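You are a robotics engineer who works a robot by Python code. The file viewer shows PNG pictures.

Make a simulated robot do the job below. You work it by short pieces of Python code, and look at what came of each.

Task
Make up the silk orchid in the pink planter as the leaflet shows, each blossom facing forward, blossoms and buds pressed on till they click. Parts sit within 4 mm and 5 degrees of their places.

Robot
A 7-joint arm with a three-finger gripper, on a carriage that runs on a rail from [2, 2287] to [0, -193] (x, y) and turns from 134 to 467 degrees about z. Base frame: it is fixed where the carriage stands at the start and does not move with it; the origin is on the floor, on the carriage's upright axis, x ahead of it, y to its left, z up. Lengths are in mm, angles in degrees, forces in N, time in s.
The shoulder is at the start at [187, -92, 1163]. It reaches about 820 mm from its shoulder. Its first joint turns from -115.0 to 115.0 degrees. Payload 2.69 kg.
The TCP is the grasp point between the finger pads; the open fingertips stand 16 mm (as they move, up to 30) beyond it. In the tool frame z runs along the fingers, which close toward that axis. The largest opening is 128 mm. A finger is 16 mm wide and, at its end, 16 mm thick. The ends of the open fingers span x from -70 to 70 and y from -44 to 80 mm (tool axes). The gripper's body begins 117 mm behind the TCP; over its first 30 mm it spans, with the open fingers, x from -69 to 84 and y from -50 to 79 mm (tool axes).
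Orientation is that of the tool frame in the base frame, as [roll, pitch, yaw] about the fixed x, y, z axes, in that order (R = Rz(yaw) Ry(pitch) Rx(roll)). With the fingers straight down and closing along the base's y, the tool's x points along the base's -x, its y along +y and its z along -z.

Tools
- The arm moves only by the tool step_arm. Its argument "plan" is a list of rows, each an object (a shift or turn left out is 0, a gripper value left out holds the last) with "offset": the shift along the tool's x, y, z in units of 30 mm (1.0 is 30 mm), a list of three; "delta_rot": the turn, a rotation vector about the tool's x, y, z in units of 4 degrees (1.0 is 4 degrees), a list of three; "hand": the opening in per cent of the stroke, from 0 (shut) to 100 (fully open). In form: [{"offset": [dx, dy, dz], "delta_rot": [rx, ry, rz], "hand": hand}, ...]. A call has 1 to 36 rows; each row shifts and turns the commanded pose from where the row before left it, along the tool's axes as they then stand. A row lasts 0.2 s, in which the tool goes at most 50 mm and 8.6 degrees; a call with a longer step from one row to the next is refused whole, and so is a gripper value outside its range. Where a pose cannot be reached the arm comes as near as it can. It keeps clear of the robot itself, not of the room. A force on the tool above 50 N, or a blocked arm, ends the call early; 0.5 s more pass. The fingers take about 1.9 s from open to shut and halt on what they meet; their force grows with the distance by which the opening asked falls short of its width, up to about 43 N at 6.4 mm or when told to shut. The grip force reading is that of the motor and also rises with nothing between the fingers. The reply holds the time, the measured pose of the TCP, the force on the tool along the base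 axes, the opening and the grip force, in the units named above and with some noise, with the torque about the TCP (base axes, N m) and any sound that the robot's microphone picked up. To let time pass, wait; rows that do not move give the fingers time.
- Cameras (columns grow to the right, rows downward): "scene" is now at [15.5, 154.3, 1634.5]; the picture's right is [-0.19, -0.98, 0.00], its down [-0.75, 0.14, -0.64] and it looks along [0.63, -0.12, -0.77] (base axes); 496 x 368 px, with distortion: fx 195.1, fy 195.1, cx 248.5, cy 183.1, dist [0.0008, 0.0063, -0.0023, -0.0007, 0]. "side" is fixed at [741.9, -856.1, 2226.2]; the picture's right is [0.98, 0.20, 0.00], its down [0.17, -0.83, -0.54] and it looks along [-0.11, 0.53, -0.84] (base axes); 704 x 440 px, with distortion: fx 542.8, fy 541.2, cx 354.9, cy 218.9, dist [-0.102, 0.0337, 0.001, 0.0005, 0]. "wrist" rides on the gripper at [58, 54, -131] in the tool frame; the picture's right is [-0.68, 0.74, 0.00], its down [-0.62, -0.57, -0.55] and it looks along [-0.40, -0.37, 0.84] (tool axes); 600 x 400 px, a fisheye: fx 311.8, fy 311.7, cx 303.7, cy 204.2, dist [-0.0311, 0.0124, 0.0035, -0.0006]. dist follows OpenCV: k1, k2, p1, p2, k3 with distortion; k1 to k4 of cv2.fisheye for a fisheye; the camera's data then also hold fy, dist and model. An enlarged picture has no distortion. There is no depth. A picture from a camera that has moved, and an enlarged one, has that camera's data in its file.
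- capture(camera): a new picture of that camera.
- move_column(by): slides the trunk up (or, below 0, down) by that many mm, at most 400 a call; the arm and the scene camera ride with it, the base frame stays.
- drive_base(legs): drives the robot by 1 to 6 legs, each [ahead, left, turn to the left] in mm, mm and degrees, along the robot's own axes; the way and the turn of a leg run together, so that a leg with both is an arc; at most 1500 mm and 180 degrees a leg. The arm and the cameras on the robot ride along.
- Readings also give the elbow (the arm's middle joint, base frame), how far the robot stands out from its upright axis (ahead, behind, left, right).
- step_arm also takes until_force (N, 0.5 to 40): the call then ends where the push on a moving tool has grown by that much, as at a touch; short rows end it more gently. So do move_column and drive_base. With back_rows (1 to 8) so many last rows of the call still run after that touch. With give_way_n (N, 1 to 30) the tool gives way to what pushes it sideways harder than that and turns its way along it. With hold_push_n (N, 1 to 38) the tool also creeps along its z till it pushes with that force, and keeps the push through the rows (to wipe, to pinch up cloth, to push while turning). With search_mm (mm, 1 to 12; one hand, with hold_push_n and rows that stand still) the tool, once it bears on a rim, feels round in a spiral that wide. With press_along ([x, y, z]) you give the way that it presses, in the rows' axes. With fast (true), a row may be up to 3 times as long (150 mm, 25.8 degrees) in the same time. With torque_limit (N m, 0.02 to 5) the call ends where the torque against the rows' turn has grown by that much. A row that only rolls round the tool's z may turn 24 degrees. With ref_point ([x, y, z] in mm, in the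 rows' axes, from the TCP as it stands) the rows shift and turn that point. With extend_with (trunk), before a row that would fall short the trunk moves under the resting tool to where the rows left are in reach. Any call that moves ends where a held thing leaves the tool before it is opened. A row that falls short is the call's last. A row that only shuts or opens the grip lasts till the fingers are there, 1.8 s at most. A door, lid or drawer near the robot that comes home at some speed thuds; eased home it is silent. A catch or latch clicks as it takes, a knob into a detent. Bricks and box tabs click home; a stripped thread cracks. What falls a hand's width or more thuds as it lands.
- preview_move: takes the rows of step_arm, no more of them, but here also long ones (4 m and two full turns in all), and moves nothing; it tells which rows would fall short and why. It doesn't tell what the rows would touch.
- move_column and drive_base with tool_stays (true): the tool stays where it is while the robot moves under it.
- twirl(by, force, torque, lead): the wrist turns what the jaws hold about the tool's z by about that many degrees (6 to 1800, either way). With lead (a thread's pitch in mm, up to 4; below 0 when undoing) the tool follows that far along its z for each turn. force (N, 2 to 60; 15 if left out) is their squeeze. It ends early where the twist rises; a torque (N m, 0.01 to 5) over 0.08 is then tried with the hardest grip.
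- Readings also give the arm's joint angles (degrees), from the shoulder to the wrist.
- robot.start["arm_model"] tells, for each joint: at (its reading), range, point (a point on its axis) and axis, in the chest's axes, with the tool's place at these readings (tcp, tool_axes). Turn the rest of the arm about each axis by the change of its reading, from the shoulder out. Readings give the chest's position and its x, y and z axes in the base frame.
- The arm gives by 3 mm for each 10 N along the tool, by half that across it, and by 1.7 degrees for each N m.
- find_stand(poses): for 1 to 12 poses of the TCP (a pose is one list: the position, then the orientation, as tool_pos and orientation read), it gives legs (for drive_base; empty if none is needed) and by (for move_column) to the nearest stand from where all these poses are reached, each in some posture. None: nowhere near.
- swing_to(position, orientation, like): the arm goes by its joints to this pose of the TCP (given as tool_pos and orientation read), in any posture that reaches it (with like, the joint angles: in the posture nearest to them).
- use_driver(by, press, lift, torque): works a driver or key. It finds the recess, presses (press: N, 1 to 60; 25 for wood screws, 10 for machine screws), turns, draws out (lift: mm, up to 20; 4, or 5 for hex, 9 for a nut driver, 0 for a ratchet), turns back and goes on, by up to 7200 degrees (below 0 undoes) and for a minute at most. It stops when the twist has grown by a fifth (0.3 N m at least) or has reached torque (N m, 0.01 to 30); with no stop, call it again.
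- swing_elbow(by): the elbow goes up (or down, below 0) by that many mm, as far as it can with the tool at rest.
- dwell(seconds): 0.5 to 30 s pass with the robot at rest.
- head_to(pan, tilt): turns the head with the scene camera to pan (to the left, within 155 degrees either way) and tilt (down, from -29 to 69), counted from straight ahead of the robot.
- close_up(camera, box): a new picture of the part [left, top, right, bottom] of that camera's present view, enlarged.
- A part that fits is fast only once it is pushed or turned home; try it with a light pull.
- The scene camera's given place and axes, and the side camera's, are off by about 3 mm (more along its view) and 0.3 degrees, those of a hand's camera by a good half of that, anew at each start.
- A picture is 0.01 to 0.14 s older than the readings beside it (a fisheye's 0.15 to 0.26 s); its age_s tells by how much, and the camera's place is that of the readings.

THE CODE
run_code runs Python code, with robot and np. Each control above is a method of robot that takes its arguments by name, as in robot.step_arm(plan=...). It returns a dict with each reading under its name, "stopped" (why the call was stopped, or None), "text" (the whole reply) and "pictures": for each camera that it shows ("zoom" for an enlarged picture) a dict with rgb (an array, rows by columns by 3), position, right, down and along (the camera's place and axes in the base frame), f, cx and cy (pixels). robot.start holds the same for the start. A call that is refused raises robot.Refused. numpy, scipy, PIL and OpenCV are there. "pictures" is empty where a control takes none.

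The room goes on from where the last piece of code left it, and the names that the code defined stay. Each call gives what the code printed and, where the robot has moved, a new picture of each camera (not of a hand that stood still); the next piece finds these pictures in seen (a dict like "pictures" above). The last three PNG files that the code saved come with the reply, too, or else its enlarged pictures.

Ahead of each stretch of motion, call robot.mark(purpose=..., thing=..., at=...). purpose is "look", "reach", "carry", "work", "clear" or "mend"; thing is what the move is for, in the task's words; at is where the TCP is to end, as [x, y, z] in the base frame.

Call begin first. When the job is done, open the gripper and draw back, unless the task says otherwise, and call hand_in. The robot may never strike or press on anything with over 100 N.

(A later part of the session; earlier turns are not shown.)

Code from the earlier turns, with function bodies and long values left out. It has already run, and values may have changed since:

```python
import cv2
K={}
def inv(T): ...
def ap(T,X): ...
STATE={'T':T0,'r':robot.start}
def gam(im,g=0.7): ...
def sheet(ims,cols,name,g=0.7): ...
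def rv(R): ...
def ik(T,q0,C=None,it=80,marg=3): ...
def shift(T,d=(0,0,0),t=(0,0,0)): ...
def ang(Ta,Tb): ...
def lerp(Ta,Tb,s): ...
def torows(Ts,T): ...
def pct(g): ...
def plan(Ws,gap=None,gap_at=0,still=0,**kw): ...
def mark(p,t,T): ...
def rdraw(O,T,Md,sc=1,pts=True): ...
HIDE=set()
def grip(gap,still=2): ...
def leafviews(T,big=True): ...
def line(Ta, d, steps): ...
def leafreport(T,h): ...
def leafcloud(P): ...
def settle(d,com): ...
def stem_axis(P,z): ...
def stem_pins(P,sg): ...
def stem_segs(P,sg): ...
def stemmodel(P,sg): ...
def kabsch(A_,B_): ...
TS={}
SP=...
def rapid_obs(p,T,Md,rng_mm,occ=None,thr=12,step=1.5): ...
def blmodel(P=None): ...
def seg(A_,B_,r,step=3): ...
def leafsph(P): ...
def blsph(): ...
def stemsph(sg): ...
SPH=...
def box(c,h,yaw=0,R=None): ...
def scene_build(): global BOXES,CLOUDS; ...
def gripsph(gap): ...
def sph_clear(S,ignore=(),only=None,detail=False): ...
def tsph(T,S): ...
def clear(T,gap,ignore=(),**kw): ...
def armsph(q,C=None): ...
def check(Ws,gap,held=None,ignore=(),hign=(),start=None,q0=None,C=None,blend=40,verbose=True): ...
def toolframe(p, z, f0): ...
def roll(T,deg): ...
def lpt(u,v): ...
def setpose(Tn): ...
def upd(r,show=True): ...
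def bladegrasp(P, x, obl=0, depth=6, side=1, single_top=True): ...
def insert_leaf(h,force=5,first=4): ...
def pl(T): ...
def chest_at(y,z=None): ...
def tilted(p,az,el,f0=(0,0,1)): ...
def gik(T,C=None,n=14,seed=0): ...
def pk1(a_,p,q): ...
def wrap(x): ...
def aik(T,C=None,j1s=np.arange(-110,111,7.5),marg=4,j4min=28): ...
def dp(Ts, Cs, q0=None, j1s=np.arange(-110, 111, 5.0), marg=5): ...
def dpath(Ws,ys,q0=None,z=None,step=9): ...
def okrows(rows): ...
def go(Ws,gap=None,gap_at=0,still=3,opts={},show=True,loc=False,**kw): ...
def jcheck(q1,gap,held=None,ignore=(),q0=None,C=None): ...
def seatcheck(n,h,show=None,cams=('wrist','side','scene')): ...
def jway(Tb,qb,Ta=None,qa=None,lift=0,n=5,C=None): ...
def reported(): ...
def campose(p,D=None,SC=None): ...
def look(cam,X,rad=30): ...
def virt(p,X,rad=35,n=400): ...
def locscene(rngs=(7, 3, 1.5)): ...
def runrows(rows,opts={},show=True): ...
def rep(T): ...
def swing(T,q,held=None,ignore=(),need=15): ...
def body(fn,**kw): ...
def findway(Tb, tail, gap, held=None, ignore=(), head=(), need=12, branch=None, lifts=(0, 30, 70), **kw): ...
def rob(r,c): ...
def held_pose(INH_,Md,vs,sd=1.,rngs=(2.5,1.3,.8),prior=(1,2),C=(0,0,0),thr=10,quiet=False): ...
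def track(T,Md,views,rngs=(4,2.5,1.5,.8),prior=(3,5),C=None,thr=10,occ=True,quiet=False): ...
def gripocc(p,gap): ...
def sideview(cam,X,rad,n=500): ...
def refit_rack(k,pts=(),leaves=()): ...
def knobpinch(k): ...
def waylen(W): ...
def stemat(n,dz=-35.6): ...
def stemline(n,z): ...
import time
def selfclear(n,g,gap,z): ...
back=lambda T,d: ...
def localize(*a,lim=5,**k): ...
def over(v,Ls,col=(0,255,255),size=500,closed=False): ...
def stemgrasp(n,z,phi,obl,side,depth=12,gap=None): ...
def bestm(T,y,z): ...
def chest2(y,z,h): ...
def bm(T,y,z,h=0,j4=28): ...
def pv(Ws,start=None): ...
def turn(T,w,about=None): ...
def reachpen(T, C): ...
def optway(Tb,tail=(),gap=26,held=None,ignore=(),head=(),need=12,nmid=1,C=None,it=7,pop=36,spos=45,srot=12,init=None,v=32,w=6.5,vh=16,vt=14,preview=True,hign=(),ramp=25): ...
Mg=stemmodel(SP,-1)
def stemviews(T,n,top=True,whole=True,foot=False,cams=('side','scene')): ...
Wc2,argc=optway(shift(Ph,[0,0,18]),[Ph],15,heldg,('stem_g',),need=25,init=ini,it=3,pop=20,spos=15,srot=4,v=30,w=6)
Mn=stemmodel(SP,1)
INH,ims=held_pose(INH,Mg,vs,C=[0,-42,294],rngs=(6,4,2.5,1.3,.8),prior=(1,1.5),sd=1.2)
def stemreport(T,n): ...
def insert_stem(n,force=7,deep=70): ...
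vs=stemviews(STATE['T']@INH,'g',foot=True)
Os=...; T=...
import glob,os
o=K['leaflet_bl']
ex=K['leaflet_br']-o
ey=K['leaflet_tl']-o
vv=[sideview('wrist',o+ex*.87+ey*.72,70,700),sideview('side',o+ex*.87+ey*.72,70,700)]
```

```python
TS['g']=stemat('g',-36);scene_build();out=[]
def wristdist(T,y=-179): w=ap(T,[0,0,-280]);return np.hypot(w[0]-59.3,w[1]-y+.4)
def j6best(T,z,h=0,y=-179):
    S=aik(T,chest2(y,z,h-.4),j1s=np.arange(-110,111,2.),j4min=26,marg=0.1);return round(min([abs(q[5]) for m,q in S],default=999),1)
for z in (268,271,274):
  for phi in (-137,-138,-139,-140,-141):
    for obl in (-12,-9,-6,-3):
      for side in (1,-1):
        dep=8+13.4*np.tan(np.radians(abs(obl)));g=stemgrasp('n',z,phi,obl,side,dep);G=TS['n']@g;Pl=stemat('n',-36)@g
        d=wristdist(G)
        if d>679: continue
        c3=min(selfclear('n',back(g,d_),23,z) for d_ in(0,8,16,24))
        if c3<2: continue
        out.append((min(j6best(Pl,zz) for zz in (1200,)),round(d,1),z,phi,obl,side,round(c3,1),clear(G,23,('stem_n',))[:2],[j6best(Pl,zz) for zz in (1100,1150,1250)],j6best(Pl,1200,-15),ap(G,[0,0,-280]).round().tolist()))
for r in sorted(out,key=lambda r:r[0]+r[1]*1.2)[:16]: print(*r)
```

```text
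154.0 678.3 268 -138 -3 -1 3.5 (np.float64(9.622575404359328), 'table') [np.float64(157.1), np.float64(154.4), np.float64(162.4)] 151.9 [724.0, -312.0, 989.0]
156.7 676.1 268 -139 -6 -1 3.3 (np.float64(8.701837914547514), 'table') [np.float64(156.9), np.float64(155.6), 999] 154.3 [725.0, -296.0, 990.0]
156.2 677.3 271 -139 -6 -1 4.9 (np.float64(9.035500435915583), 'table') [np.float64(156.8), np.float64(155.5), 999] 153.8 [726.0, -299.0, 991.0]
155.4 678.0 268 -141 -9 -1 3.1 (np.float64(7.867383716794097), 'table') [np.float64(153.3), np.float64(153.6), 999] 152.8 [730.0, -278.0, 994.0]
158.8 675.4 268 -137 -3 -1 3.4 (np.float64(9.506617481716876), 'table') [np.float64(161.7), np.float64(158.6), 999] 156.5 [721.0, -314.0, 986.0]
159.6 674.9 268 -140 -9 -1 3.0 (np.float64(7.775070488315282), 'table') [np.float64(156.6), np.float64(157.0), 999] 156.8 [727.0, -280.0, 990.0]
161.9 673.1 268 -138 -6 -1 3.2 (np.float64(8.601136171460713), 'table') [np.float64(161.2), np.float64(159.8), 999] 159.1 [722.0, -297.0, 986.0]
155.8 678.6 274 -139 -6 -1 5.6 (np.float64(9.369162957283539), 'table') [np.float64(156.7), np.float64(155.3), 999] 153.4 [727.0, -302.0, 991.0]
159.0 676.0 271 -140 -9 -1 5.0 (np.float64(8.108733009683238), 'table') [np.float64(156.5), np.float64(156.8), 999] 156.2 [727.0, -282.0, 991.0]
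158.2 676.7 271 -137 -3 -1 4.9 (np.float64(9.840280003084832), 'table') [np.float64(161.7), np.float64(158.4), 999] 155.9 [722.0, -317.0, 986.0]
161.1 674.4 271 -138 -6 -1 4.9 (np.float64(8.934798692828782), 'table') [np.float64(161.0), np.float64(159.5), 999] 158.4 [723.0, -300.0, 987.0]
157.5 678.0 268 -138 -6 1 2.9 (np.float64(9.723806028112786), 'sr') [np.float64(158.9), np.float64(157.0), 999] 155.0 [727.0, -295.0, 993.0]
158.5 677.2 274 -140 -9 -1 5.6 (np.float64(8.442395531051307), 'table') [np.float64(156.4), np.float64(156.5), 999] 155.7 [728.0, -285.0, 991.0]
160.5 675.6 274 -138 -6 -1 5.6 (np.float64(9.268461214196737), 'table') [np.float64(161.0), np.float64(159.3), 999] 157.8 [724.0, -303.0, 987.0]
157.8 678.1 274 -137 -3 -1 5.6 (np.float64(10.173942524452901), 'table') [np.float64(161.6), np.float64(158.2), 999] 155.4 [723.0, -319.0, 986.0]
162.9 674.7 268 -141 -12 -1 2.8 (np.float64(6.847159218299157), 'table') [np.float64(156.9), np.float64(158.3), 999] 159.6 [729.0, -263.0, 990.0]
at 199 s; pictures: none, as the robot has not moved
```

```python
gn=stemgrasp('n',271,-139,-6,-1,10);G=TS['n']@gn;T0=STATE['T']
print(np.round(G,2))
print([clear(back(T0,d),24,detail=True) for d in (0,10,20,30,45)])
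Pre=back(G,70);print([clear(back(G,d),23,('stem_n',),detail=True) for d in (0,20,40,70)],[clear(shift(Pre,[0,0,h]),23,detail=True) for h in (0,30,60)])
Pre2=shift(Pre,[0,0,193]);T1=back(T0,42)
print([(round(m),q.round().tolist()) for m,q in aik(Pre2)[:4]],ang(T1,Pre2),okrows(plan([T1])))
S=[q for m,q in aik(Pre2)];q0=np.array(STATE['r']['joint angles'])
for sg in (1,-1):
    q1=min([q for q in S if q[5]*sg>0],key=lambda q:np.abs(q-q0).sum());print(q1.round(),jcheck(q1,24,q0=ik(T1,q0)[0]))
```

```text
[[  -0.17    0.64    0.75  936.18]
 [   0.97    0.25    0.01 -296.51]
 [  -0.18    0.73   -0.66  804.76]
 [   0.      0.      0.      1.  ]]
[{'stem_g': 2.7}, {'stem_g': 2.7}, {'stem_g': 4.6}, {'stem_g': 11.4}, {}]
[{'table': 8.6, 'wall': 14.9, 'sr': 11.6}, {'sr': 8.5}, {'sr': 12.0}, {}] [{}, {}, {}]
[(44, [10.0, 1.0, 55.0, 68.0, 43.0, 14.0, 19.0]), (44, [18.0, -9.0, 55.0, 68.0, 36.0, 13.0, 28.0]), (43, [2.0, 11.0, 56.0, 67.0, 45.0, 17.0, 14.0]), (41, [25.0, -19.0, 57.0, 65.0, 24.0, 13.0, 41.0])] 136.52637756386272 (True, 'every row is in reach')
[-20.  40.  63.  52.  33.  28.  17.] {'hand': (-36.4, 'stem_g', 0.5), 'arm': (18.0, 'stem_g', 0.5)}
[  18.   -9.   55.   68. -138.  -13. -145.] {'hand': (-5.5, 'stem_g', 0.04), 'arm': (19.0, 'stem_g', 0.5)}
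at 199 s; pictures: scene, wrist, side
```

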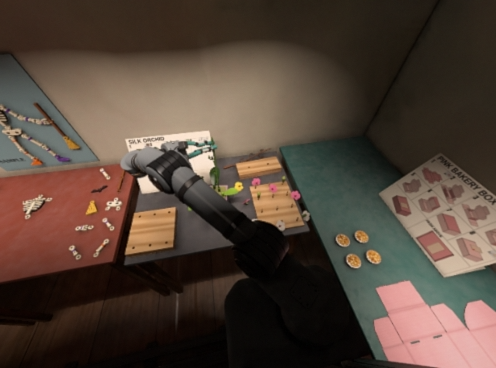

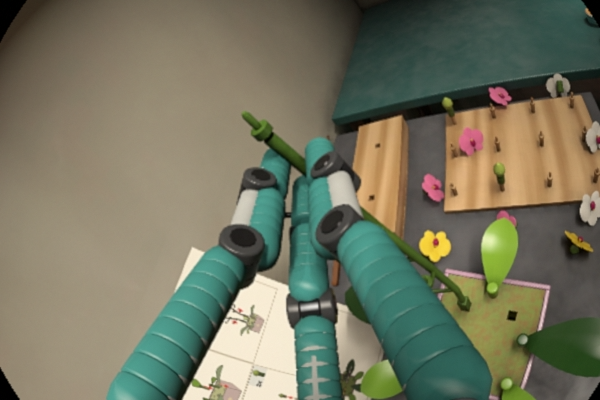

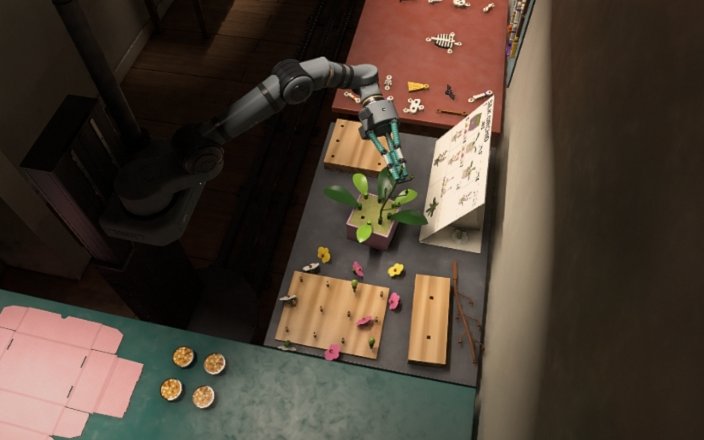

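```python
def both(T,C,**k):
    S=aik(T,C,j1s=np.arange(-110,111,2.),j4min=26,marg=.1);return [next(((round(m),q.round().astype(int).tolist()) for m,q in S if q[5]*sg>0),None) for sg in(1,-1)]
for side in (-1,1):
    g=stemgrasp('n',271,-139,-6,side,10);G_=TS['n']@g;Pl=stemat('n',-36)@g
    print(side,'pick',both(G_,chest_at(-179,995)));print('   place',both(Pl,chest_at(-179,1170)));print('   high',both(shift(Pl,[0,0,50]),chest_at(-179,1170)),ang(G_,Pl),np.degrees(rv(Pl[:3,:3]@G_[:3,:3].T)))
    L1=shift(back(G_,30),[0,0,175]);Ph=shift(Pl,[0,0,50])
    for s in np.linspace(0,1,7):
        T=lerp(L1,Ph,s);Ts_=T@inv(g);print('  ',round(s,2),T[:3,3].round(),'wrist',ap(T,[0,0,-280]).round(),'foot',Ts_[:3,3].round(),both(T,chest_at(-179,1170)),sph_clear(tsph(Ts_,SPH['n']),('stem_n',))[:2])
```

```text
-1 pick [(4, [10, 0, 77, 30, 11, 30, 45]), (4, [10, 0, 77, 30, -154, -30, -120])]
   place [(9, [24, -26, 82, 40, 8, 155, 163]), (9, [26, -29, 84, 37, -39, -155, 117])]
   high [(7, [24, -26, 74, 46, 7, 157, 164]), (8, [30, -34, 78, 38, -35, -156, 123])] 162.71224454453548 [  -9.71 -110.27  119.25]
   0.0 [ 914. -297. 1000.] wrist [ 704. -299. 1185.] foot [860. -33. 960.] [(26, [10, 0, 65, 52, 25, 20, 35]), (23, [0, 13, 66, 50, -141, -23, -140])] (np.float64(19.3761574252032), 'wall')
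   0.17 [ 855. -246. 1022.] wrist [ 611. -324. 1135.] foot [733. -14. 947.] [(59, [-8, 30, 57, 86, 105, 49, -86]), (60, [36, -29, 57, 86, -32, -40, 108])] (np.float64(43.55755676272308), 'A')
   0.33 [ 796. -195. 1045.] wrist [ 569. -354. 1083.] foot [635. -16. 917.] [(58, [-18, 49, 64, 85, 82, 85, -114]), (60, [52, -45, 63, 87, -29, -72, 103])] (np.float64(16.4548825042087), 'stem_g')
   0.5 [ 738. -144. 1067.] wrist [ 576. -371. 1048.] foot [575. -27. 882.] [(44, [64, -58, 74, 70, 89, 92, -128]), (60, [42, -30, 68, 87, -36, -101, 101])] (np.float64(3.1761177045982247), 'c')
   0.67 [ 679.  -93. 1090.] wrist [ 616. -361. 1041.] foot [554. -33. 855.] [(28, [58, -53, 80, 55, 66, 112, -144]), (45, [42, -33, 75, 71, -41, -119, 104])] (np.float64(1.7800781328920134), 'c')
   0.83 [ 620.  -42. 1112.] wrist [ 668. -314. 1069.] foot [563. -22. 847.] [(12, [48, -46, 84, 38, 43, 132, -159]), (28, [36, -31, 77, 55, -42, -136, 111])] (np.float64(-4.676938146486378), 'planter')
   1.0 [ 562.   10. 1135.] wrist [ 708. -229. 1130.] foot [587.  16. 863.] [(7, [24, -26, 74, 46, 7, 157, 164]), (8, [30, -34, 78, 38, -35, -156, 123])] (np.float64(8.831267186329626), 'planter')
1 pick [None, None]
   place [(11, [28, -31, 82, 42, 10, 153, -16]), (11, [28, -31, 82, 42, -42, -153, -68])]
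   high [(10, [34, -38, 77, 39, 13, 154, -9]), (10, [34, -38, 77, 39, -37, -154, -59])] 162.71224454453548 [  -9.71 -110.27  119.25]
   0.0 [ 919. -295. 1006.] wrist [ 709. -297. 1191.] foot [860. -33. 960.] [(22, [10, 0, 66, 48, 19, 23, -140]), (19, [0, 13, 67, 46, -145, -26, 46])] (np.float64(19.3761574252032), 'wall')
   0.17 [ 858. -245. 1027.] wrist [ 614. -323. 1140.] foot [734. -17. 945.] [(59, [-8, 30, 56, 85, 104, 48, 96]), (60, [-4, 25, 56, 87, -48, -48, -61])] (np.float64(41.609734412260586), 'A')
   0.33 [ 798. -195. 1048.] wrist [ 571. -354. 1087.] foot [637. -20. 914.] [(60, [-16, 47, 63, 87, 82, 84, 66]), (60, [-16, 47, 63, 87, -49, -84, -65])] (np.float64(20.095993076012533), 'stem_g')
   0.5 [ 737. -145. 1070.] wrist [ 575. -373. 1051.] foot [579. -31. 879.] [(60, [44, -33, 68, 86, 82, 101, 39]), (60, [44, -33, 68, 86, -36, -101, -79])] (np.float64(-3.277620254877563), 'c')
   0.67 [ 676.  -95. 1091.] wrist [ 613. -363. 1042.] foot [558. -36. 853.] [(45, [44, -35, 74, 71, 59, 118, 24]), (45, [44, -35, 74, 71, -41, -118, -76])] (np.float64(-3.8777597378046824), 'c')
   0.83 [ 615.  -45. 1112.] wrist [ 663. -317. 1069.] foot [566. -23. 845.] [(28, [40, -36, 78, 54, 37, 135, 9]), (28, [40, -36, 78, 54, -42, -135, -70])] (np.float64(-3.589419191115141), 'planter')
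   1.0 [ 554.    5. 1134.] wrist [ 700. -234. 1129.] foot [587.  16. 863.] [(10, [34, -38, 77, 39, 13, 154, -9]), (10, [34, -38, 77, 39, -37, -154, -59])] (np.float64(8.831267186329853), 'planter')
at 199 s; pictures: none, as the robot has not moved
```

```python
out=[]
for z in (266,268,270,272):
  for phi in (-136,-137,-138,-139):
    for obl in (-9,-6,-3,0):
        dep=8+13.4*np.tan(np.radians(abs(obl)));g=stemgrasp('n',z,phi,obl,1,dep);G=TS['n']@g;Pl=stemat('n',-36)@g;d=wristdist(G)
        if d>679: continue
        c3=[round(selfclear('n',back(g,d_),23,z),1) for d_ in(0,8,16,24)]
        out.append((j6best(Pl,1170),round(d,1),z,phi,obl,c3,round(selfclear('n',g,14,z),1),clear(G,23,('stem_n',),detail=True),both(G,chest_at(-179,995))[1]))
for r in sorted(out,key=lambda r:r[0]+r[1]*1.2)[:12]: print(*r)
```

```text
156.9 677.3 266 -138 -6 [np.float64(4.0), np.float64(4.9), np.float64(7.8), np.float64(11.3)] 0.4 {'table': 10.6, 'wall': 14.5, 'sr': 9.3} (5, [10, -1, 76, 31, -153, -29, 59])
156.8 678.0 268 -138 -6 [np.float64(2.9), np.float64(4.6), np.float64(8.3), np.float64(11.8)] 0.0 {'table': 10.9, 'wall': 14.0, 'sr': 9.7} (4, [10, -1, 77, 30, -154, -30, 60])
159.1 676.2 266 -139 -9 [np.float64(3.6), np.float64(4.6), np.float64(7.7), np.float64(11.0)] -0.2 {'table': 10.4, 'wall': 14.4, 'sr': 9.7} (4, [2, 8, 76, 31, -160, -28, 64])
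161.4 674.3 266 -137 -6 [np.float64(4.1), np.float64(4.9), np.float64(7.6), np.float64(10.9)] 0.6 {'table': 10.5, 'wall': 14.7, 'sr': 8.4} (9, [10, -1, 75, 35, -150, -25, 54])
159.1 676.5 266 -136 -3 [np.float64(4.3), np.float64(5.3), np.float64(7.7), np.float64(11.2)] 0.9 {'table': 10.8, 'wall': 14.8, 'sr': 8.1} (6, [10, 1, 76, 32, -141, -29, 47])
161.3 675.0 268 -137 -6 [np.float64(3.1), np.float64(4.6), np.float64(8.3), np.float64(11.4)] 0.2 {'table': 10.7, 'wall': 14.2, 'sr': 8.8} (8, [10, -1, 75, 34, -150, -26, 54])
156.7 678.9 270 -138 -6 [np.float64(2.2), np.float64(4.4), np.float64(8.3), np.float64(12.4)] 0.3 {'table': 11.1, 'wall': 13.5, 'sr': 10.1} (2, [10, -1, 78, 28, -154, -31, 60])
159.0 677.0 268 -139 -9 [np.float64(2.5), np.float64(4.0), np.float64(7.3), np.float64(11.4)] -0.5 {'table': 10.6, 'wall': 14.0, 'sr': 10.1} (4, [2, 8, 77, 30, -160, -29, 65])
159.1 677.3 268 -136 -3 [np.float64(3.5), np.float64(5.0), np.float64(8.5), np.float64(11.8)] 0.9 {'table': 11.0, 'wall': 14.3, 'sr': 8.5} (5, [10, 1, 77, 31, -141, -30, 48])
158.8 677.7 270 -139 -9 [np.float64(1.7), np.float64(3.9), np.float64(7.2), np.float64(12.0)] -0.4 {'table': 10.8, 'wall': 13.5, 'sr': 10.5} (3, [4, 5, 77, 29, -161, -29, 66])
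161.0 675.9 270 -137 -6 [np.float64(2.4), np.float64(4.5), np.float64(8.3), np.float64(11.9)] 0.4 {'table': 10.9, 'wall': 13.7, 'sr': 9.3} (7, [10, 0, 76, 33, -150, -26, 55])
163.7 673.9 268 -138 -9 [np.float64(2.7), np.float64(4.1), np.float64(7.3), np.float64(11.0)] -0.3 {'table': 10.5, 'wall': 14.1, 'sr': 9.2} (7, [0, 11, 76, 33, -157, -26, 59])
at 199 s; pictures: none, as the robot has not moved
```

```python
gn=stemgrasp('n',271,-139,-6,-1,10);G=TS['n']@gn;Pl=stemat('n',-36)@gn;heldn=tsph(inv(gn),SPH['n']);C2=chest_at(-179,1185)
L1=shift(back(G,12),[0,0,200]);qL=np.array(both(L1,C2)[0][1],float);print(qL)
for dz,dy,yaw in ((60,0,0),(90,-20,-10),(110,-60,-20),(90,-90,-25),(40,-120,-25)):
    Pm=turn(shift(Pl,[0,dy,36+dz]),[0,0,yaw]);b=both(Pm,C2)[1]
    if b: print(dz,dy,yaw,b,jcheck(np.array(b[1],float),14,heldn,('stem_n',),q0=qL,C=C2))
Pre2=shift(back(G,70),[0,0,193]);T1=back(STATE['T'],42)
t0=time.time()
ini=[turn(shift(lerp(T1,Pre2,.3),[-140,-20,50]),[0,0,0]),shift(lerp(T1,Pre2,.65),[-70,-60,40])]
W,args=optway(Pre2,[],24,head=[T1],need=25,init=ini,it=5,pop=24,spos=30,srot=10);print(waylen(W),time.time()-t0)
check(W,24,blend=args['blend'])
```

```text
[10.  0. 70. 41. 15. 26. 42.]
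60 0 0 (7, [32, -36, 75, 36, -32, -157, 129]) {'hand': (-39.9, 'wall', 0.29), 'arm': (185.9, 'stem_g', 1.0), 'held': (-66.8, 'wall', 0.25)}
90 -20 -10 (27, [46, -49, 64, 53, -46, -137, 108]) {'hand': (-30.7, 'wall', 0.29), 'arm': (228.7, 'wall', 0.0), 'held': (-58.9, 'wall', 0.29)}
110 -60 -20 (37, [58, -57, 56, 65, -51, -127, 98]) {'hand': (-19.9, 'wall', 0.29), 'arm': (228.7, 'wall', 0.0), 'held': (-48.0, 'wall', 0.29)}
90 -90 -25 (41, [66, -62, 57, 67, -53, -123, 92]) {'hand': (-14.0, 'wall', 0.29), 'arm': (228.7, 'wall', 0.0), 'held': (-42.0, 'wall', 0.29)}
40 -120 -25 (37, [68, -61, 65, 63, -53, -127, 90]) {'hand': (-13.5, 'wall', 0.29), 'arm': (228.7, 'wall', 0.0), 'held': (-41.4, 'wall', 0.29)}
   way 1 len 881 pen 0 ('stem_g', np.float64(21.1)) [[611.0, 34.0, 1205.0], [752.0, -148.0, 1150.0], [884.0, -297.0, 1044.0]]
(567, 144) 23.725517749786377
  leg 0 {'hand': (2.7, 'stem_g', 0.0)}
  leg 1 {'hand': (20.5, 'stem_g', 1.07)}
  leg 2 {'hand': (24.6, 'stem_g', 2.26)}
  leg 3 {}
  ik err 0.2 q [  33.  -29.   59.   60. -160.  -15. -119.]
at 199 s; pictures: scene, wrist, side, z.png
```

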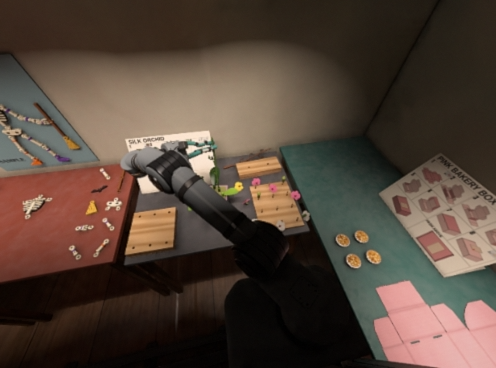

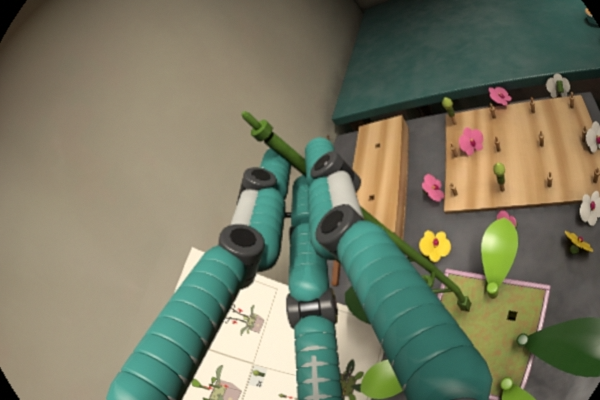

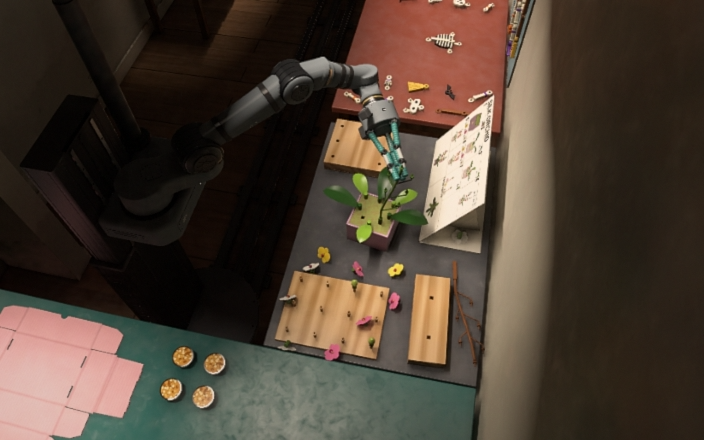

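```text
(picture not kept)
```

```python
out=[]
for z in (254,257,260,262,264):
  for phi in (-137,-138,-139,-140,-141):
    for obl in (-9,-6,-3,0):
        dep=8+13.4*np.tan(np.radians(abs(obl)));g=stemgrasp('n',z,phi,obl,1,dep);G=TS['n']@g;Pl=stemat('n',-36)@g;d=wristdist(G)
        if d>679: continue
        c3=[float(round(selfclear('n',back(g,d_),23,z),1)) for d_ in(0,8,16,24)]
        out.append((j6best(Pl,1170),round(d,1),z,phi,obl,c3,round(selfclear('n',g,14,z),1),clear(G,23,('stem_n',),detail=True),both(G,chest_at(-179,995))[1]))
for r in sorted(out,key=lambda r:r[0]+r[1]*1.2)[:18]: print(*r)
```

```text
155.1 674.6 254 -139 -9 [4.8, 4.8, 5.7, 10.1] 2.1 {'table': 9.1, 'sr': 7.3} (9, [8, 1, 75, 35, -153, -27, 54])
152.0 677.3 254 -138 -6 [4.8, 4.8, 5.8, 10.3] 2.0 {'table': 9.3, 'sr': 7.2} (5, [10, 0, 76, 31, -145, -32, 49])
151.7 677.6 254 -140 -9 [4.9, 4.9, 6.0, 10.5] 2.1 {'table': 9.2, 'sr': 8.2} (5, [8, 0, 76, 30, -156, -31, 59])
155.7 674.4 254 -137 -6 [4.7, 4.7, 5.5, 9.8] 2.0 {'table': 9.2, 'sr': 6.3} (9, [10, 0, 75, 35, -142, -28, 43])
159.1 671.7 254 -138 -9 [4.7, 4.7, 5.4, 9.6] 2.0 {'table': 9.0, 'sr': 6.5} (12, [8, 1, 73, 38, -150, -24, 49])
153.1 677.4 257 -138 -6 [5.3, 5.3, 6.1, 10.3] 2.7 {'table': 9.7, 'sr': 7.9} (5, [10, 0, 76, 31, -147, -31, 52])
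156.0 675.1 257 -139 -9 [5.4, 5.3, 6.1, 10.1] 2.8 {'table': 9.4, 'sr': 8.1} (8, [8, 0, 75, 34, -156, -27, 58])
152.6 678.1 257 -140 -9 [5.4, 5.4, 6.3, 10.6] 2.8 {'table': 9.6, 'sr': 9.0} (4, [8, 0, 77, 29, -158, -31, 62])
157.0 674.5 257 -137 -6 [5.2, 5.2, 5.9, 9.9] 2.6 {'table': 9.6, 'sr': 7.0} (9, [10, 0, 75, 35, -144, -27, 46])
160.2 672.1 257 -138 -9 [5.3, 5.3, 5.8, 9.7] 2.7 {'table': 9.3, 'sr': 7.2} (12, [6, 3, 74, 38, -151, -24, 51])
154.3 677.4 260 -138 -6 [5.7, 5.7, 6.4, 10.4] 3.0 {'table': 10.0, 'sr': 8.4} (5, [10, -1, 76, 31, -149, -30, 54])
157.0 675.5 260 -139 -9 [5.8, 5.7, 6.3, 10.2] 2.8 {'table': 9.8, 'sr': 8.7} (7, [4, 5, 75, 33, -156, -28, 59])
158.4 674.4 260 -137 -6 [5.6, 5.6, 6.1, 9.9] 3.1 {'table': 9.9, 'sr': 7.5} (9, [10, 0, 75, 35, -146, -27, 48])
153.5 678.6 260 -140 -9 [5.8, 5.8, 6.6, 10.6] 2.8 {'table': 9.9, 'sr': 9.5} (3, [8, 0, 77, 29, -160, -31, 65])
155.2 677.3 262 -138 -6 [5.9, 6.0, 6.7, 10.6] 2.1 {'table': 10.2, 'sr': 8.7} (5, [10, -1, 76, 31, -151, -30, 56])
161.4 672.5 260 -138 -9 [5.6, 5.6, 6.1, 9.8] 2.9 {'table': 9.6, 'sr': 7.8} (11, [4, 6, 74, 37, -153, -24, 54])
157.8 675.7 262 -139 -9 [5.7, 6.0, 6.6, 10.3] 1.9 {'table': 10.0, 'sr': 9.0} (6, [4, 5, 76, 33, -158, -27, 61])
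159.4 674.4 262 -137 -6 [5.9, 5.9, 6.4, 10.1] 2.2 {'table': 10.1, 'sr': 7.8} (9, [10, 0, 75, 35, -147, -26, 50])
at 199 s; pictures: none, as the robot has not moved
```

```python
gn=stemgrasp('n',255,-138.5,-7.5,1,10.5);G=TS['n']@gn;Pl=stemat('n',-36)@gn
print(wristdist(G),j6best(Pl,1150),j6best(Pl,1190),both(G,chest_at(-179,995)),[round(selfclear('n',back(gn,d_),23,255),1) for d_ in(0,8,16,24)],selfclear('n',gn,14,255))
Pre2=shift(back(G,80),[0,0,196]);T1=back(STATE['T'],42);q0=np.array(STATE['r']['joint angles'])
S=[q for m,q in aik(Pre2) if q[5]<0 and m>12];print([q.round().tolist() for q in S])
best=[]
for d in ([0,0,30],[-20,10,50],[-40,0,60],[-30,-20,80],[0,0,90],[-70,-30,30]):
    T2=shift(T1,d);q2=ik(T2,q0)[0]
    for q1 in S[:4]:
        c=jcheck(q1,24,q0=q2);best.append((min(v[0] for v in c.values()),d,q1.round().tolist(),c))
for b in sorted(best,key=lambda r:-r[0])[:8]: print(b)
```

```text
676.4417110670466 153.7 153.8 [(6, [10, -1, 76, 32, 15, 29, -141]), (6, [10, -1, 76, 32, -151, -29, 53])] [np.float64(5.0), np.float64(5.0), np.float64(5.6), np.float64(9.7)] 2.2297589527829444
[[2.0, 10.0, 52.0, 71.0, -120.0, -17.0, 13.0], [-5.0, 20.0, 54.0, 69.0, -121.0, -20.0, 14.0], [10.0, 0.0, 52.0, 72.0, -123.0, -15.0, 16.0], [-12.0, 30.0, 56.0, 64.0, -123.0, -24.0, 17.0], [18.0, -10.0, 52.0, 71.0, -129.0, -13.0, 23.0], [-20.0, 40.0, 59.0, 57.0, -127.0, -28.0, 22.0], [25.0, -20.0, 54.0, 69.0, -140.0, -13.0, 36.0], [-28.0, 49.0, 63.0, 47.0, -131.0, -34.0, 29.0]]
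(24.8, [-30, -20, 80], [10.0, 0.0, 52.0, 72.0, -123.0, -15.0, 16.0], {'hand': (24.8, 'stem_g', 0.04), 'arm': (66.1, 'stem_g', 0.54)})
(24.6, [-30, -20, 80], [-5.0, 20.0, 54.0, 69.0, -121.0, -20.0, 14.0], {'hand': (24.6, 'stem_g', 0.04), 'arm': (65.3, 'stem_g', 0.54)})
(24.5, [-30, -20, 80], [2.0, 10.0, 52.0, 71.0, -120.0, -17.0, 13.0], {'hand': (24.5, 'stem_g', 0.04), 'arm': (65.8, 'stem_g', 0.54)})
(23.0, [-30, -20, 80], [-12.0, 30.0, 56.0, 64.0, -123.0, -24.0, 17.0], {'hand': (23.0, 'wall', 0.71), 'arm': (64.7, 'stem_g', 0.54)})
(20.4, [-20, 10, 50], [2.0, 10.0, 52.0, 71.0, -120.0, -17.0, 13.0], {'hand': (20.4, 'wall', 0.71), 'arm': (48.9, 'stem_g', 0.54)})
(18.9, [-20, 10, 50], [10.0, 0.0, 52.0, 72.0, -123.0, -15.0, 16.0], {'hand': (18.9, 'wall', 0.71), 'arm': (49.0, 'stem_g', 0.54)})
(18.9, [-40, 0, 60], [-12.0, 30.0, 56.0, 64.0, -123.0, -24.0, 17.0], {'hand': (18.9, 'stem_g', 0.08), 'arm': (54.6, 'stem_g', 0.54)})
(18.5, [-20, 10, 50], [-5.0, 20.0, 54.0, 69.0, -121.0, -20.0, 14.0], {'hand': (18.5, 'wall', 0.71), 'arm': (48.6, 'stem_g', 0.54)})
at 199 s; pictures: none, as the robot has not moved
```

```python
best=[]
for bk in (100,120,140):
  Pre2=shift(back(G,bk),[0,0,196]);S=[q for m,q in aik(Pre2) if q[5]<0 and m>12]
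  for d in ([-20,0,70],[-25,-10,85],[-10,10,85]):
    T2=shift(T1,d);q2=ik(T2,q0)[0]
    for q1 in S[:3]:
        c=jcheck(q1,24,q0=q2);best.append((min(v[0] for v in c.values()),bk,d,q1.round().tolist(),c))
for b in sorted(best,key=lambda r:-r[0])[:10]: print(b)
for bk in (140,120,100,80,60,40,20,0): print(bk,both(back(G,bk),chest_at(-179,997))[1])
```

```text
(43.5, 140, [-10, 10, 85], [-5.0, 22.0, 41.0, 84.0, -110.0, -20.0, 2.0], {'hand': (43.5, 'stem_g', 0.04), 'arm': (89.2, 'stem_g', 0.5)})
(43.2, 140, [-10, 10, 85], [10.0, 2.0, 39.0, 88.0, -110.0, -14.0, 1.0], {'hand': (43.2, 'stem_g', 0.04), 'arm': (89.9, 'stem_g', 0.5)})
(43.1, 140, [-10, 10, 85], [2.0, 12.0, 40.0, 87.0, -109.0, -17.0, 0.0], {'hand': (43.1, 'stem_g', 0.04), 'arm': (89.6, 'stem_g', 0.5)})
(39.9, 120, [-10, 10, 85], [2.0, 12.0, 44.0, 82.0, -111.0, -17.0, 3.0], {'hand': (39.9, 'wall', 0.71), 'arm': (80.9, 'stem_g', 0.54)})
(38.9, 120, [-10, 10, 85], [10.0, 1.0, 43.0, 83.0, -113.0, -14.0, 5.0], {'hand': (38.9, 'wall', 0.71), 'arm': (81.0, 'stem_g', 0.54)})
(37.9, 120, [-10, 10, 85], [-5.0, 22.0, 45.0, 80.0, -113.0, -20.0, 4.0], {'hand': (37.9, 'wall', 0.67), 'arm': (80.7, 'stem_g', 0.54)})
(31.9, 100, [-25, -10, 85], [-5.0, 21.0, 49.0, 74.0, -116.0, -20.0, 8.0], {'hand': (31.9, 'stem_g', 0.04), 'arm': (74.9, 'stem_g', 0.54)})
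(31.9, 100, [-25, -10, 85], [10.0, 1.0, 48.0, 78.0, -117.0, -14.0, 9.0], {'hand': (31.9, 'stem_g', 0.04), 'arm': (75.6, 'stem_g', 0.54)})
(31.8, 120, [-25, -10, 85], [-5.0, 22.0, 45.0, 80.0, -113.0, -20.0, 4.0], {'hand': (31.8, 'stem_g', 0.04), 'arm': (84.2, 'stem_g', 0.54)})
(31.8, 140, [-25, -10, 85], [-5.0, 22.0, 41.0, 84.0, -110.0, -20.0, 2.0], {'hand': (31.8, 'stem_g', 0.04), 'arm': (92.8, 'stem_g', 0.5)})
140 (55, [4, 10, 40, 87, -109, -17, 0])
120 (53, [4, 9, 44, 82, -111, -16, 3])
100 (49, [2, 12, 48, 77, -115, -17, 7])
80 (44, [0, 14, 53, 70, -120, -18, 13])
60 (38, [0, 13, 57, 64, -126, -19, 20])
40 (30, [2, 10, 62, 56, -133, -20, 29])
20 (21, [6, 4, 68, 47, -142, -23, 40])
0 (6, [10, -1, 76, 32, -150, -29, 53])
at 199 s; pictures: none, as the robot has not moved
```

```python
T0=STATE['T'];T1=back(T0,42);T2=shift(T1,[-10,10,85]);Pre2=shift(back(G,120),[0,0,196])
mark('clear','green stem',T2);runrows([{'hand':pct(25)},{'offset':[0,0,0]}])
go([T1,T2],v=[13,28],blend=20,still=0)
mark('reach','brown stem',G)
swing(Pre2,[2,12,44,82,-111,-17,3],need=25)
vs=stemviews(TS['g'],'g',top=False)
T,Os=track(TS['g'],Mg,[v for v in vs if v['cam']!='wrist'],prior=(.5,2),C=[0,0,18],quiet=True,rngs=(8,4,2.5,1.3,.8));stemreport(T,'g');Tg_=T
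sheet([cv2.resize(rdraw(O,T,Mg),(700,700)) for O in Os],2,'a.png')
```

```text
t 200.3 pos [680.2, 15.7, 1110.1] F [0.22, 0.1, 0.38] M [0.03, 0.0, 0.03] gap 25.3 gf 0.0 q [-37, -6, 65, 58, -107, 112, -97] 
t 202.6 pos [649.5, 59.1, 1205.7] F [-0.4, -0.4, 0.7] M [0.04, 0.01, 0.03] gap 25.3 gf 0.0 q [-45, -2, 59, 47, -114, 125, -120] 
   pose [ 649.99   58.49 1207.47] err [ 0.07  0.01 -0.34] [0.02 0.02 0.06]
   swing {'hand': (39.9, 'wall', 0.71), 'arm': (80.0, 'stem_g', 0.54)}
t 206.0 pos [846.0, -283.9, 1083.4] F [0.4, 0.8, 0.3] M [-0.01, 0.0, 0.0] gap 25.3 gf 0.1 q [4, 10, 44, 82, -112, -16, 3] 
   chest [-0.5, -179.0, 1193.5] base [4.9, -179.6, -0.4] 
g foot-hole [ -0.97  -0.29 -36.19] rot err [-0.2   1.17 -1.18]
at 206 s; pictures: scene, wrist, side, z.png, a.png
```

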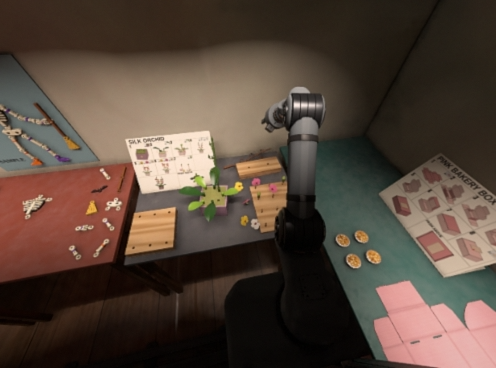

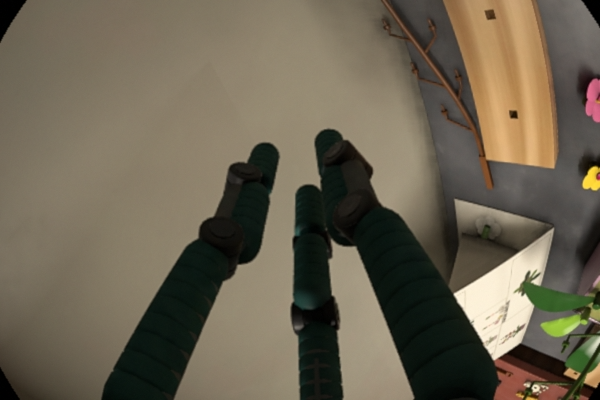

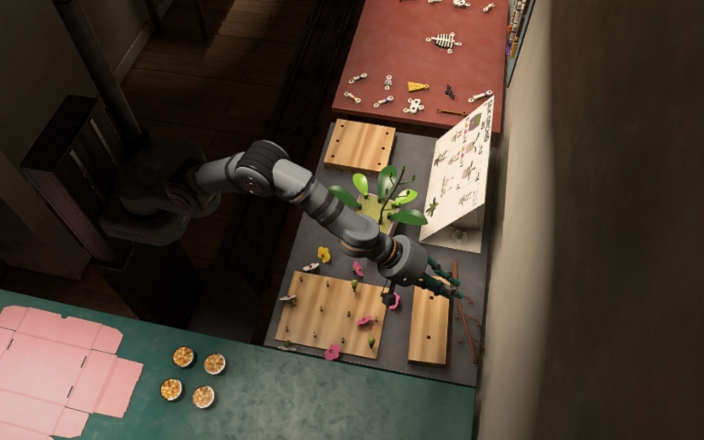

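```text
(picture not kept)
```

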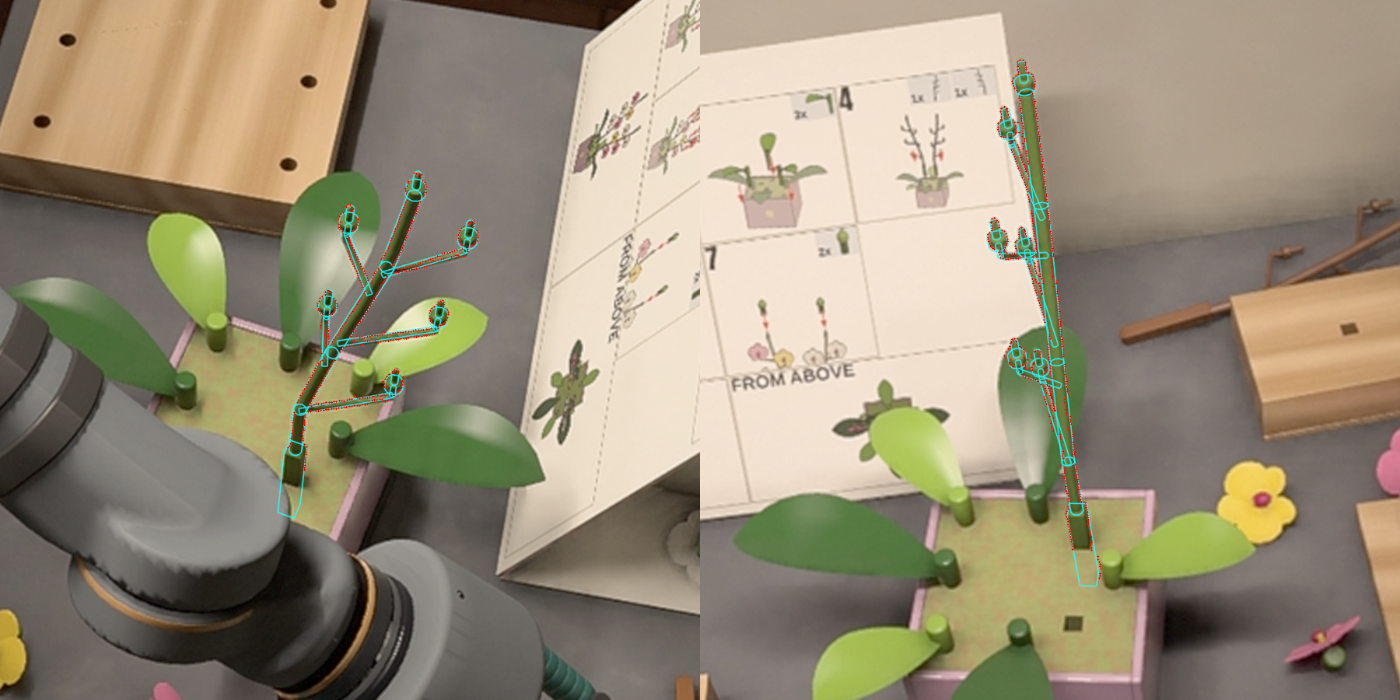

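```python
TS['g']=Tg_;scene_build()
body(robot.move_column,by=-196)
Wc=[back(G,34)];check(Wc,23)
go(Wc,gap=23,v=20,loc=True)
W4V=[sideview('wrist',[886,54,772],45,400)]
vs=stemviews(TS['n'],'n',cams=('side',))
T,Os=track(TS['n'],Mn,vs,prior=(1,1),C=[0,38,255],quiet=True)
print(ap(T,[0,37,255])-ap(TS['n'],[0,37,255]),np.degrees(rv(T[:3,:3]@TS['n'][:3,:3].T)));Tn_=T
sheet([cv2.resize(rdraw(O,T,Mn),(600,600)) for O in Os]+[cv2.resize(gam(v['rgb']),(600,600)) for v in W4V if v],2,'a.png')
print(inv(STATE['T'])@T@gn);print(okrows(plan([T@gn],v=10)))
```

```text
t 209.0 pos [847.1, -282.9, 888.2] F [0.6, 0.5, -0.8] M [0.01, -0.01, -0.02] gap 25.3 gf 0.1 q [3, 11, 44, 82, -112, -17, 4] 
   chest [0.3, -180.0, 998.7] base [4.9, -179.6, -0.4] 
  leg 0 {'hand': (7.5, 'sr', 1.0)}
  ik err 0.1 q [   2.    9.   64.   55. -134.  -20.   30.]
t 211.1 pos [912.9, -280.9, 829.6] F [0.2, -0.26, 0.02] M [0.02, -0.03, 0.01] gap 23.0 gf 0.1 q [3, 9, 64, 54, -135, -21, 30] 
   seen: shift [-1.02 -0.22 -0.92] [0.12 0.11 0.26] sd [0.97 0.33 0.4 ] n 65 / 67 sr:64 sr1:1
   pose [ 910.91 -280.96  829.85] err [-0.97 -0.39 -1.21] [0.08 0.15 0.27]
[ 0.24 -1.71  1.37] [ 0.12 -0.33  0.11]
[[ 1.   -0.    0.    2.26]
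 [ 0.    1.   -0.01 -2.13]
 [-0.    0.01  1.   33.13]
 [ 0.    0.    0.    1.  ]]
(True, 'every row is in reach')
at 211 s; pictures: scene, wrist, side, z.png, a.png
```

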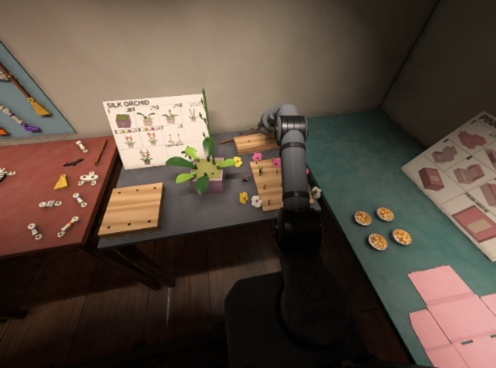

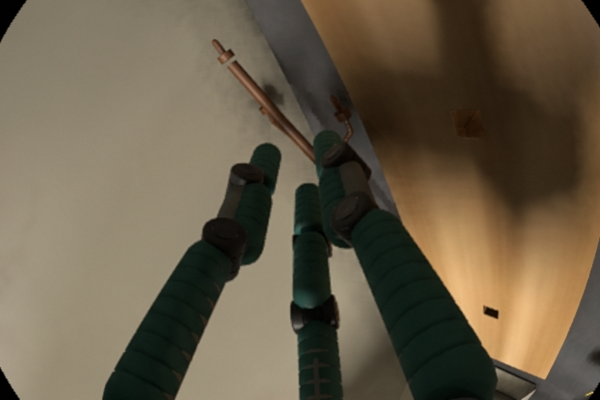

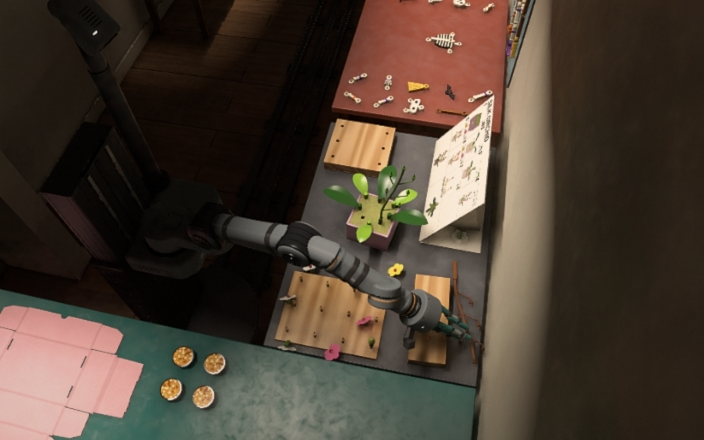

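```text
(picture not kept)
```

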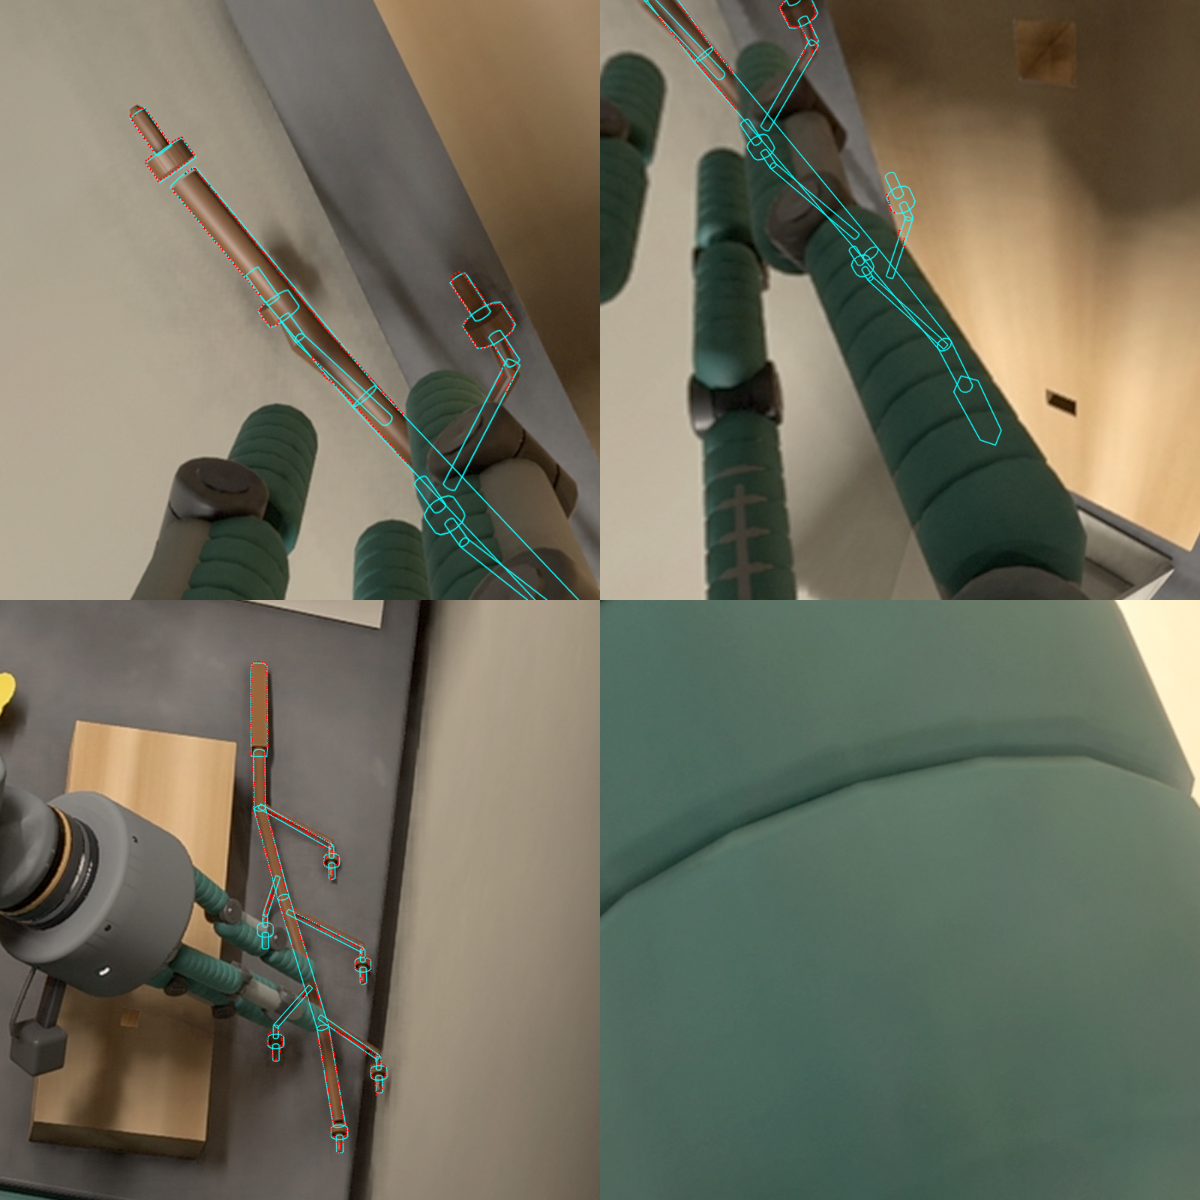

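```python
TS['n']=Tn_;scene_build();G=TS['n']@gn
go([back(G,20),G],v=10,still=2,opts={'until_force':4},blend=8)
mark('carry','brown stem',stemat('n',-36)@gn)
grip(0,3)
INH=inv(STATE['T'])@TS['n']
vs=stemviews(STATE['T']@INH,'n',cams=('side',))
INH,ims=held_pose(INH,Mn,vs,C=[0,37,255],rngs=(4,2.5,1.3,.8),prior=(1.5,2),sd=1.)
sheet([cv2.resize(i,(600,600)) for i in ims],3,'a.png');print(ap(INH,stemline('n',255)[0]))
```

```text
t 213.2 pos [938.6, -281.5, 809.7] F [-0.22, -0.18, 0.23] M [-0.05, 0.01, -0.02] gap 23.0 gf 0.0 q [4, 6, 77, 32, -147, -30, 50] 
   pose [ 938.02 -280.91  809.95] err [ 0.36  0.05 -0.1 ] [ 0.06 -0.02 -0.14]
t 214.7 pos [938.7, -281.5, 809.7] F [-0.08, -0.08, 0.08] M [-0.02, 0.0, 0.01] gap 14.1 gf 42.6 q [4, 6, 77, 32, -147, -29, 50] 
   held: in hand [-0.7   1.76 -0.45 -1.21  1.05 -1.79] hand [ 0.17  0.31 -0.16  0.17 -0.1  -0.07] sd [0.08 0.08 0.05 0.08 0.07 0.15 0.52 0.46 0.69] med 1.53 965
[-0.2   2.76 17.55]
at 215 s; pictures: scene, wrist, side, z.png, a.png
```

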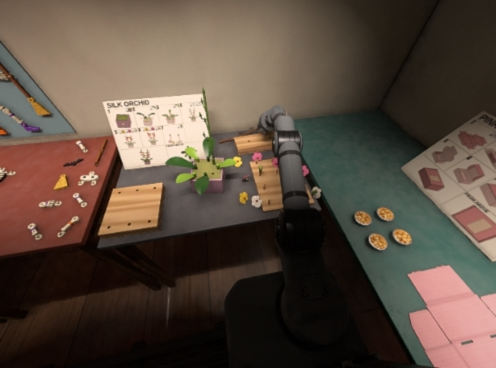

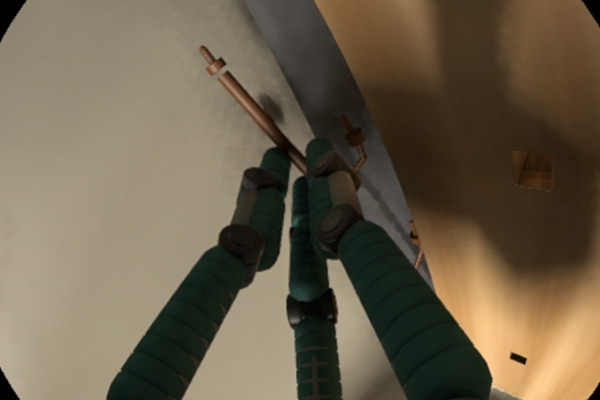

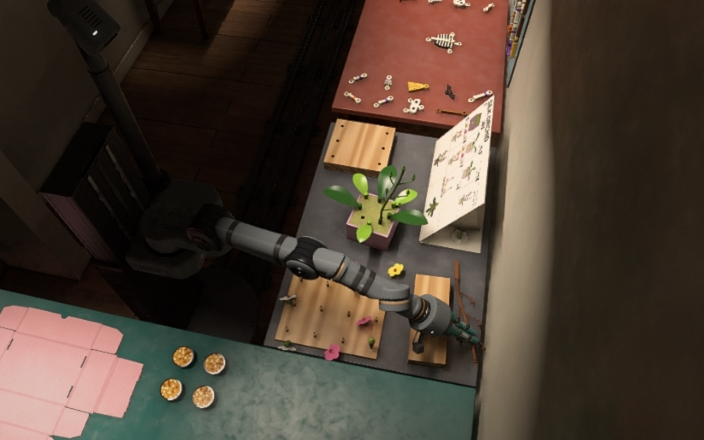

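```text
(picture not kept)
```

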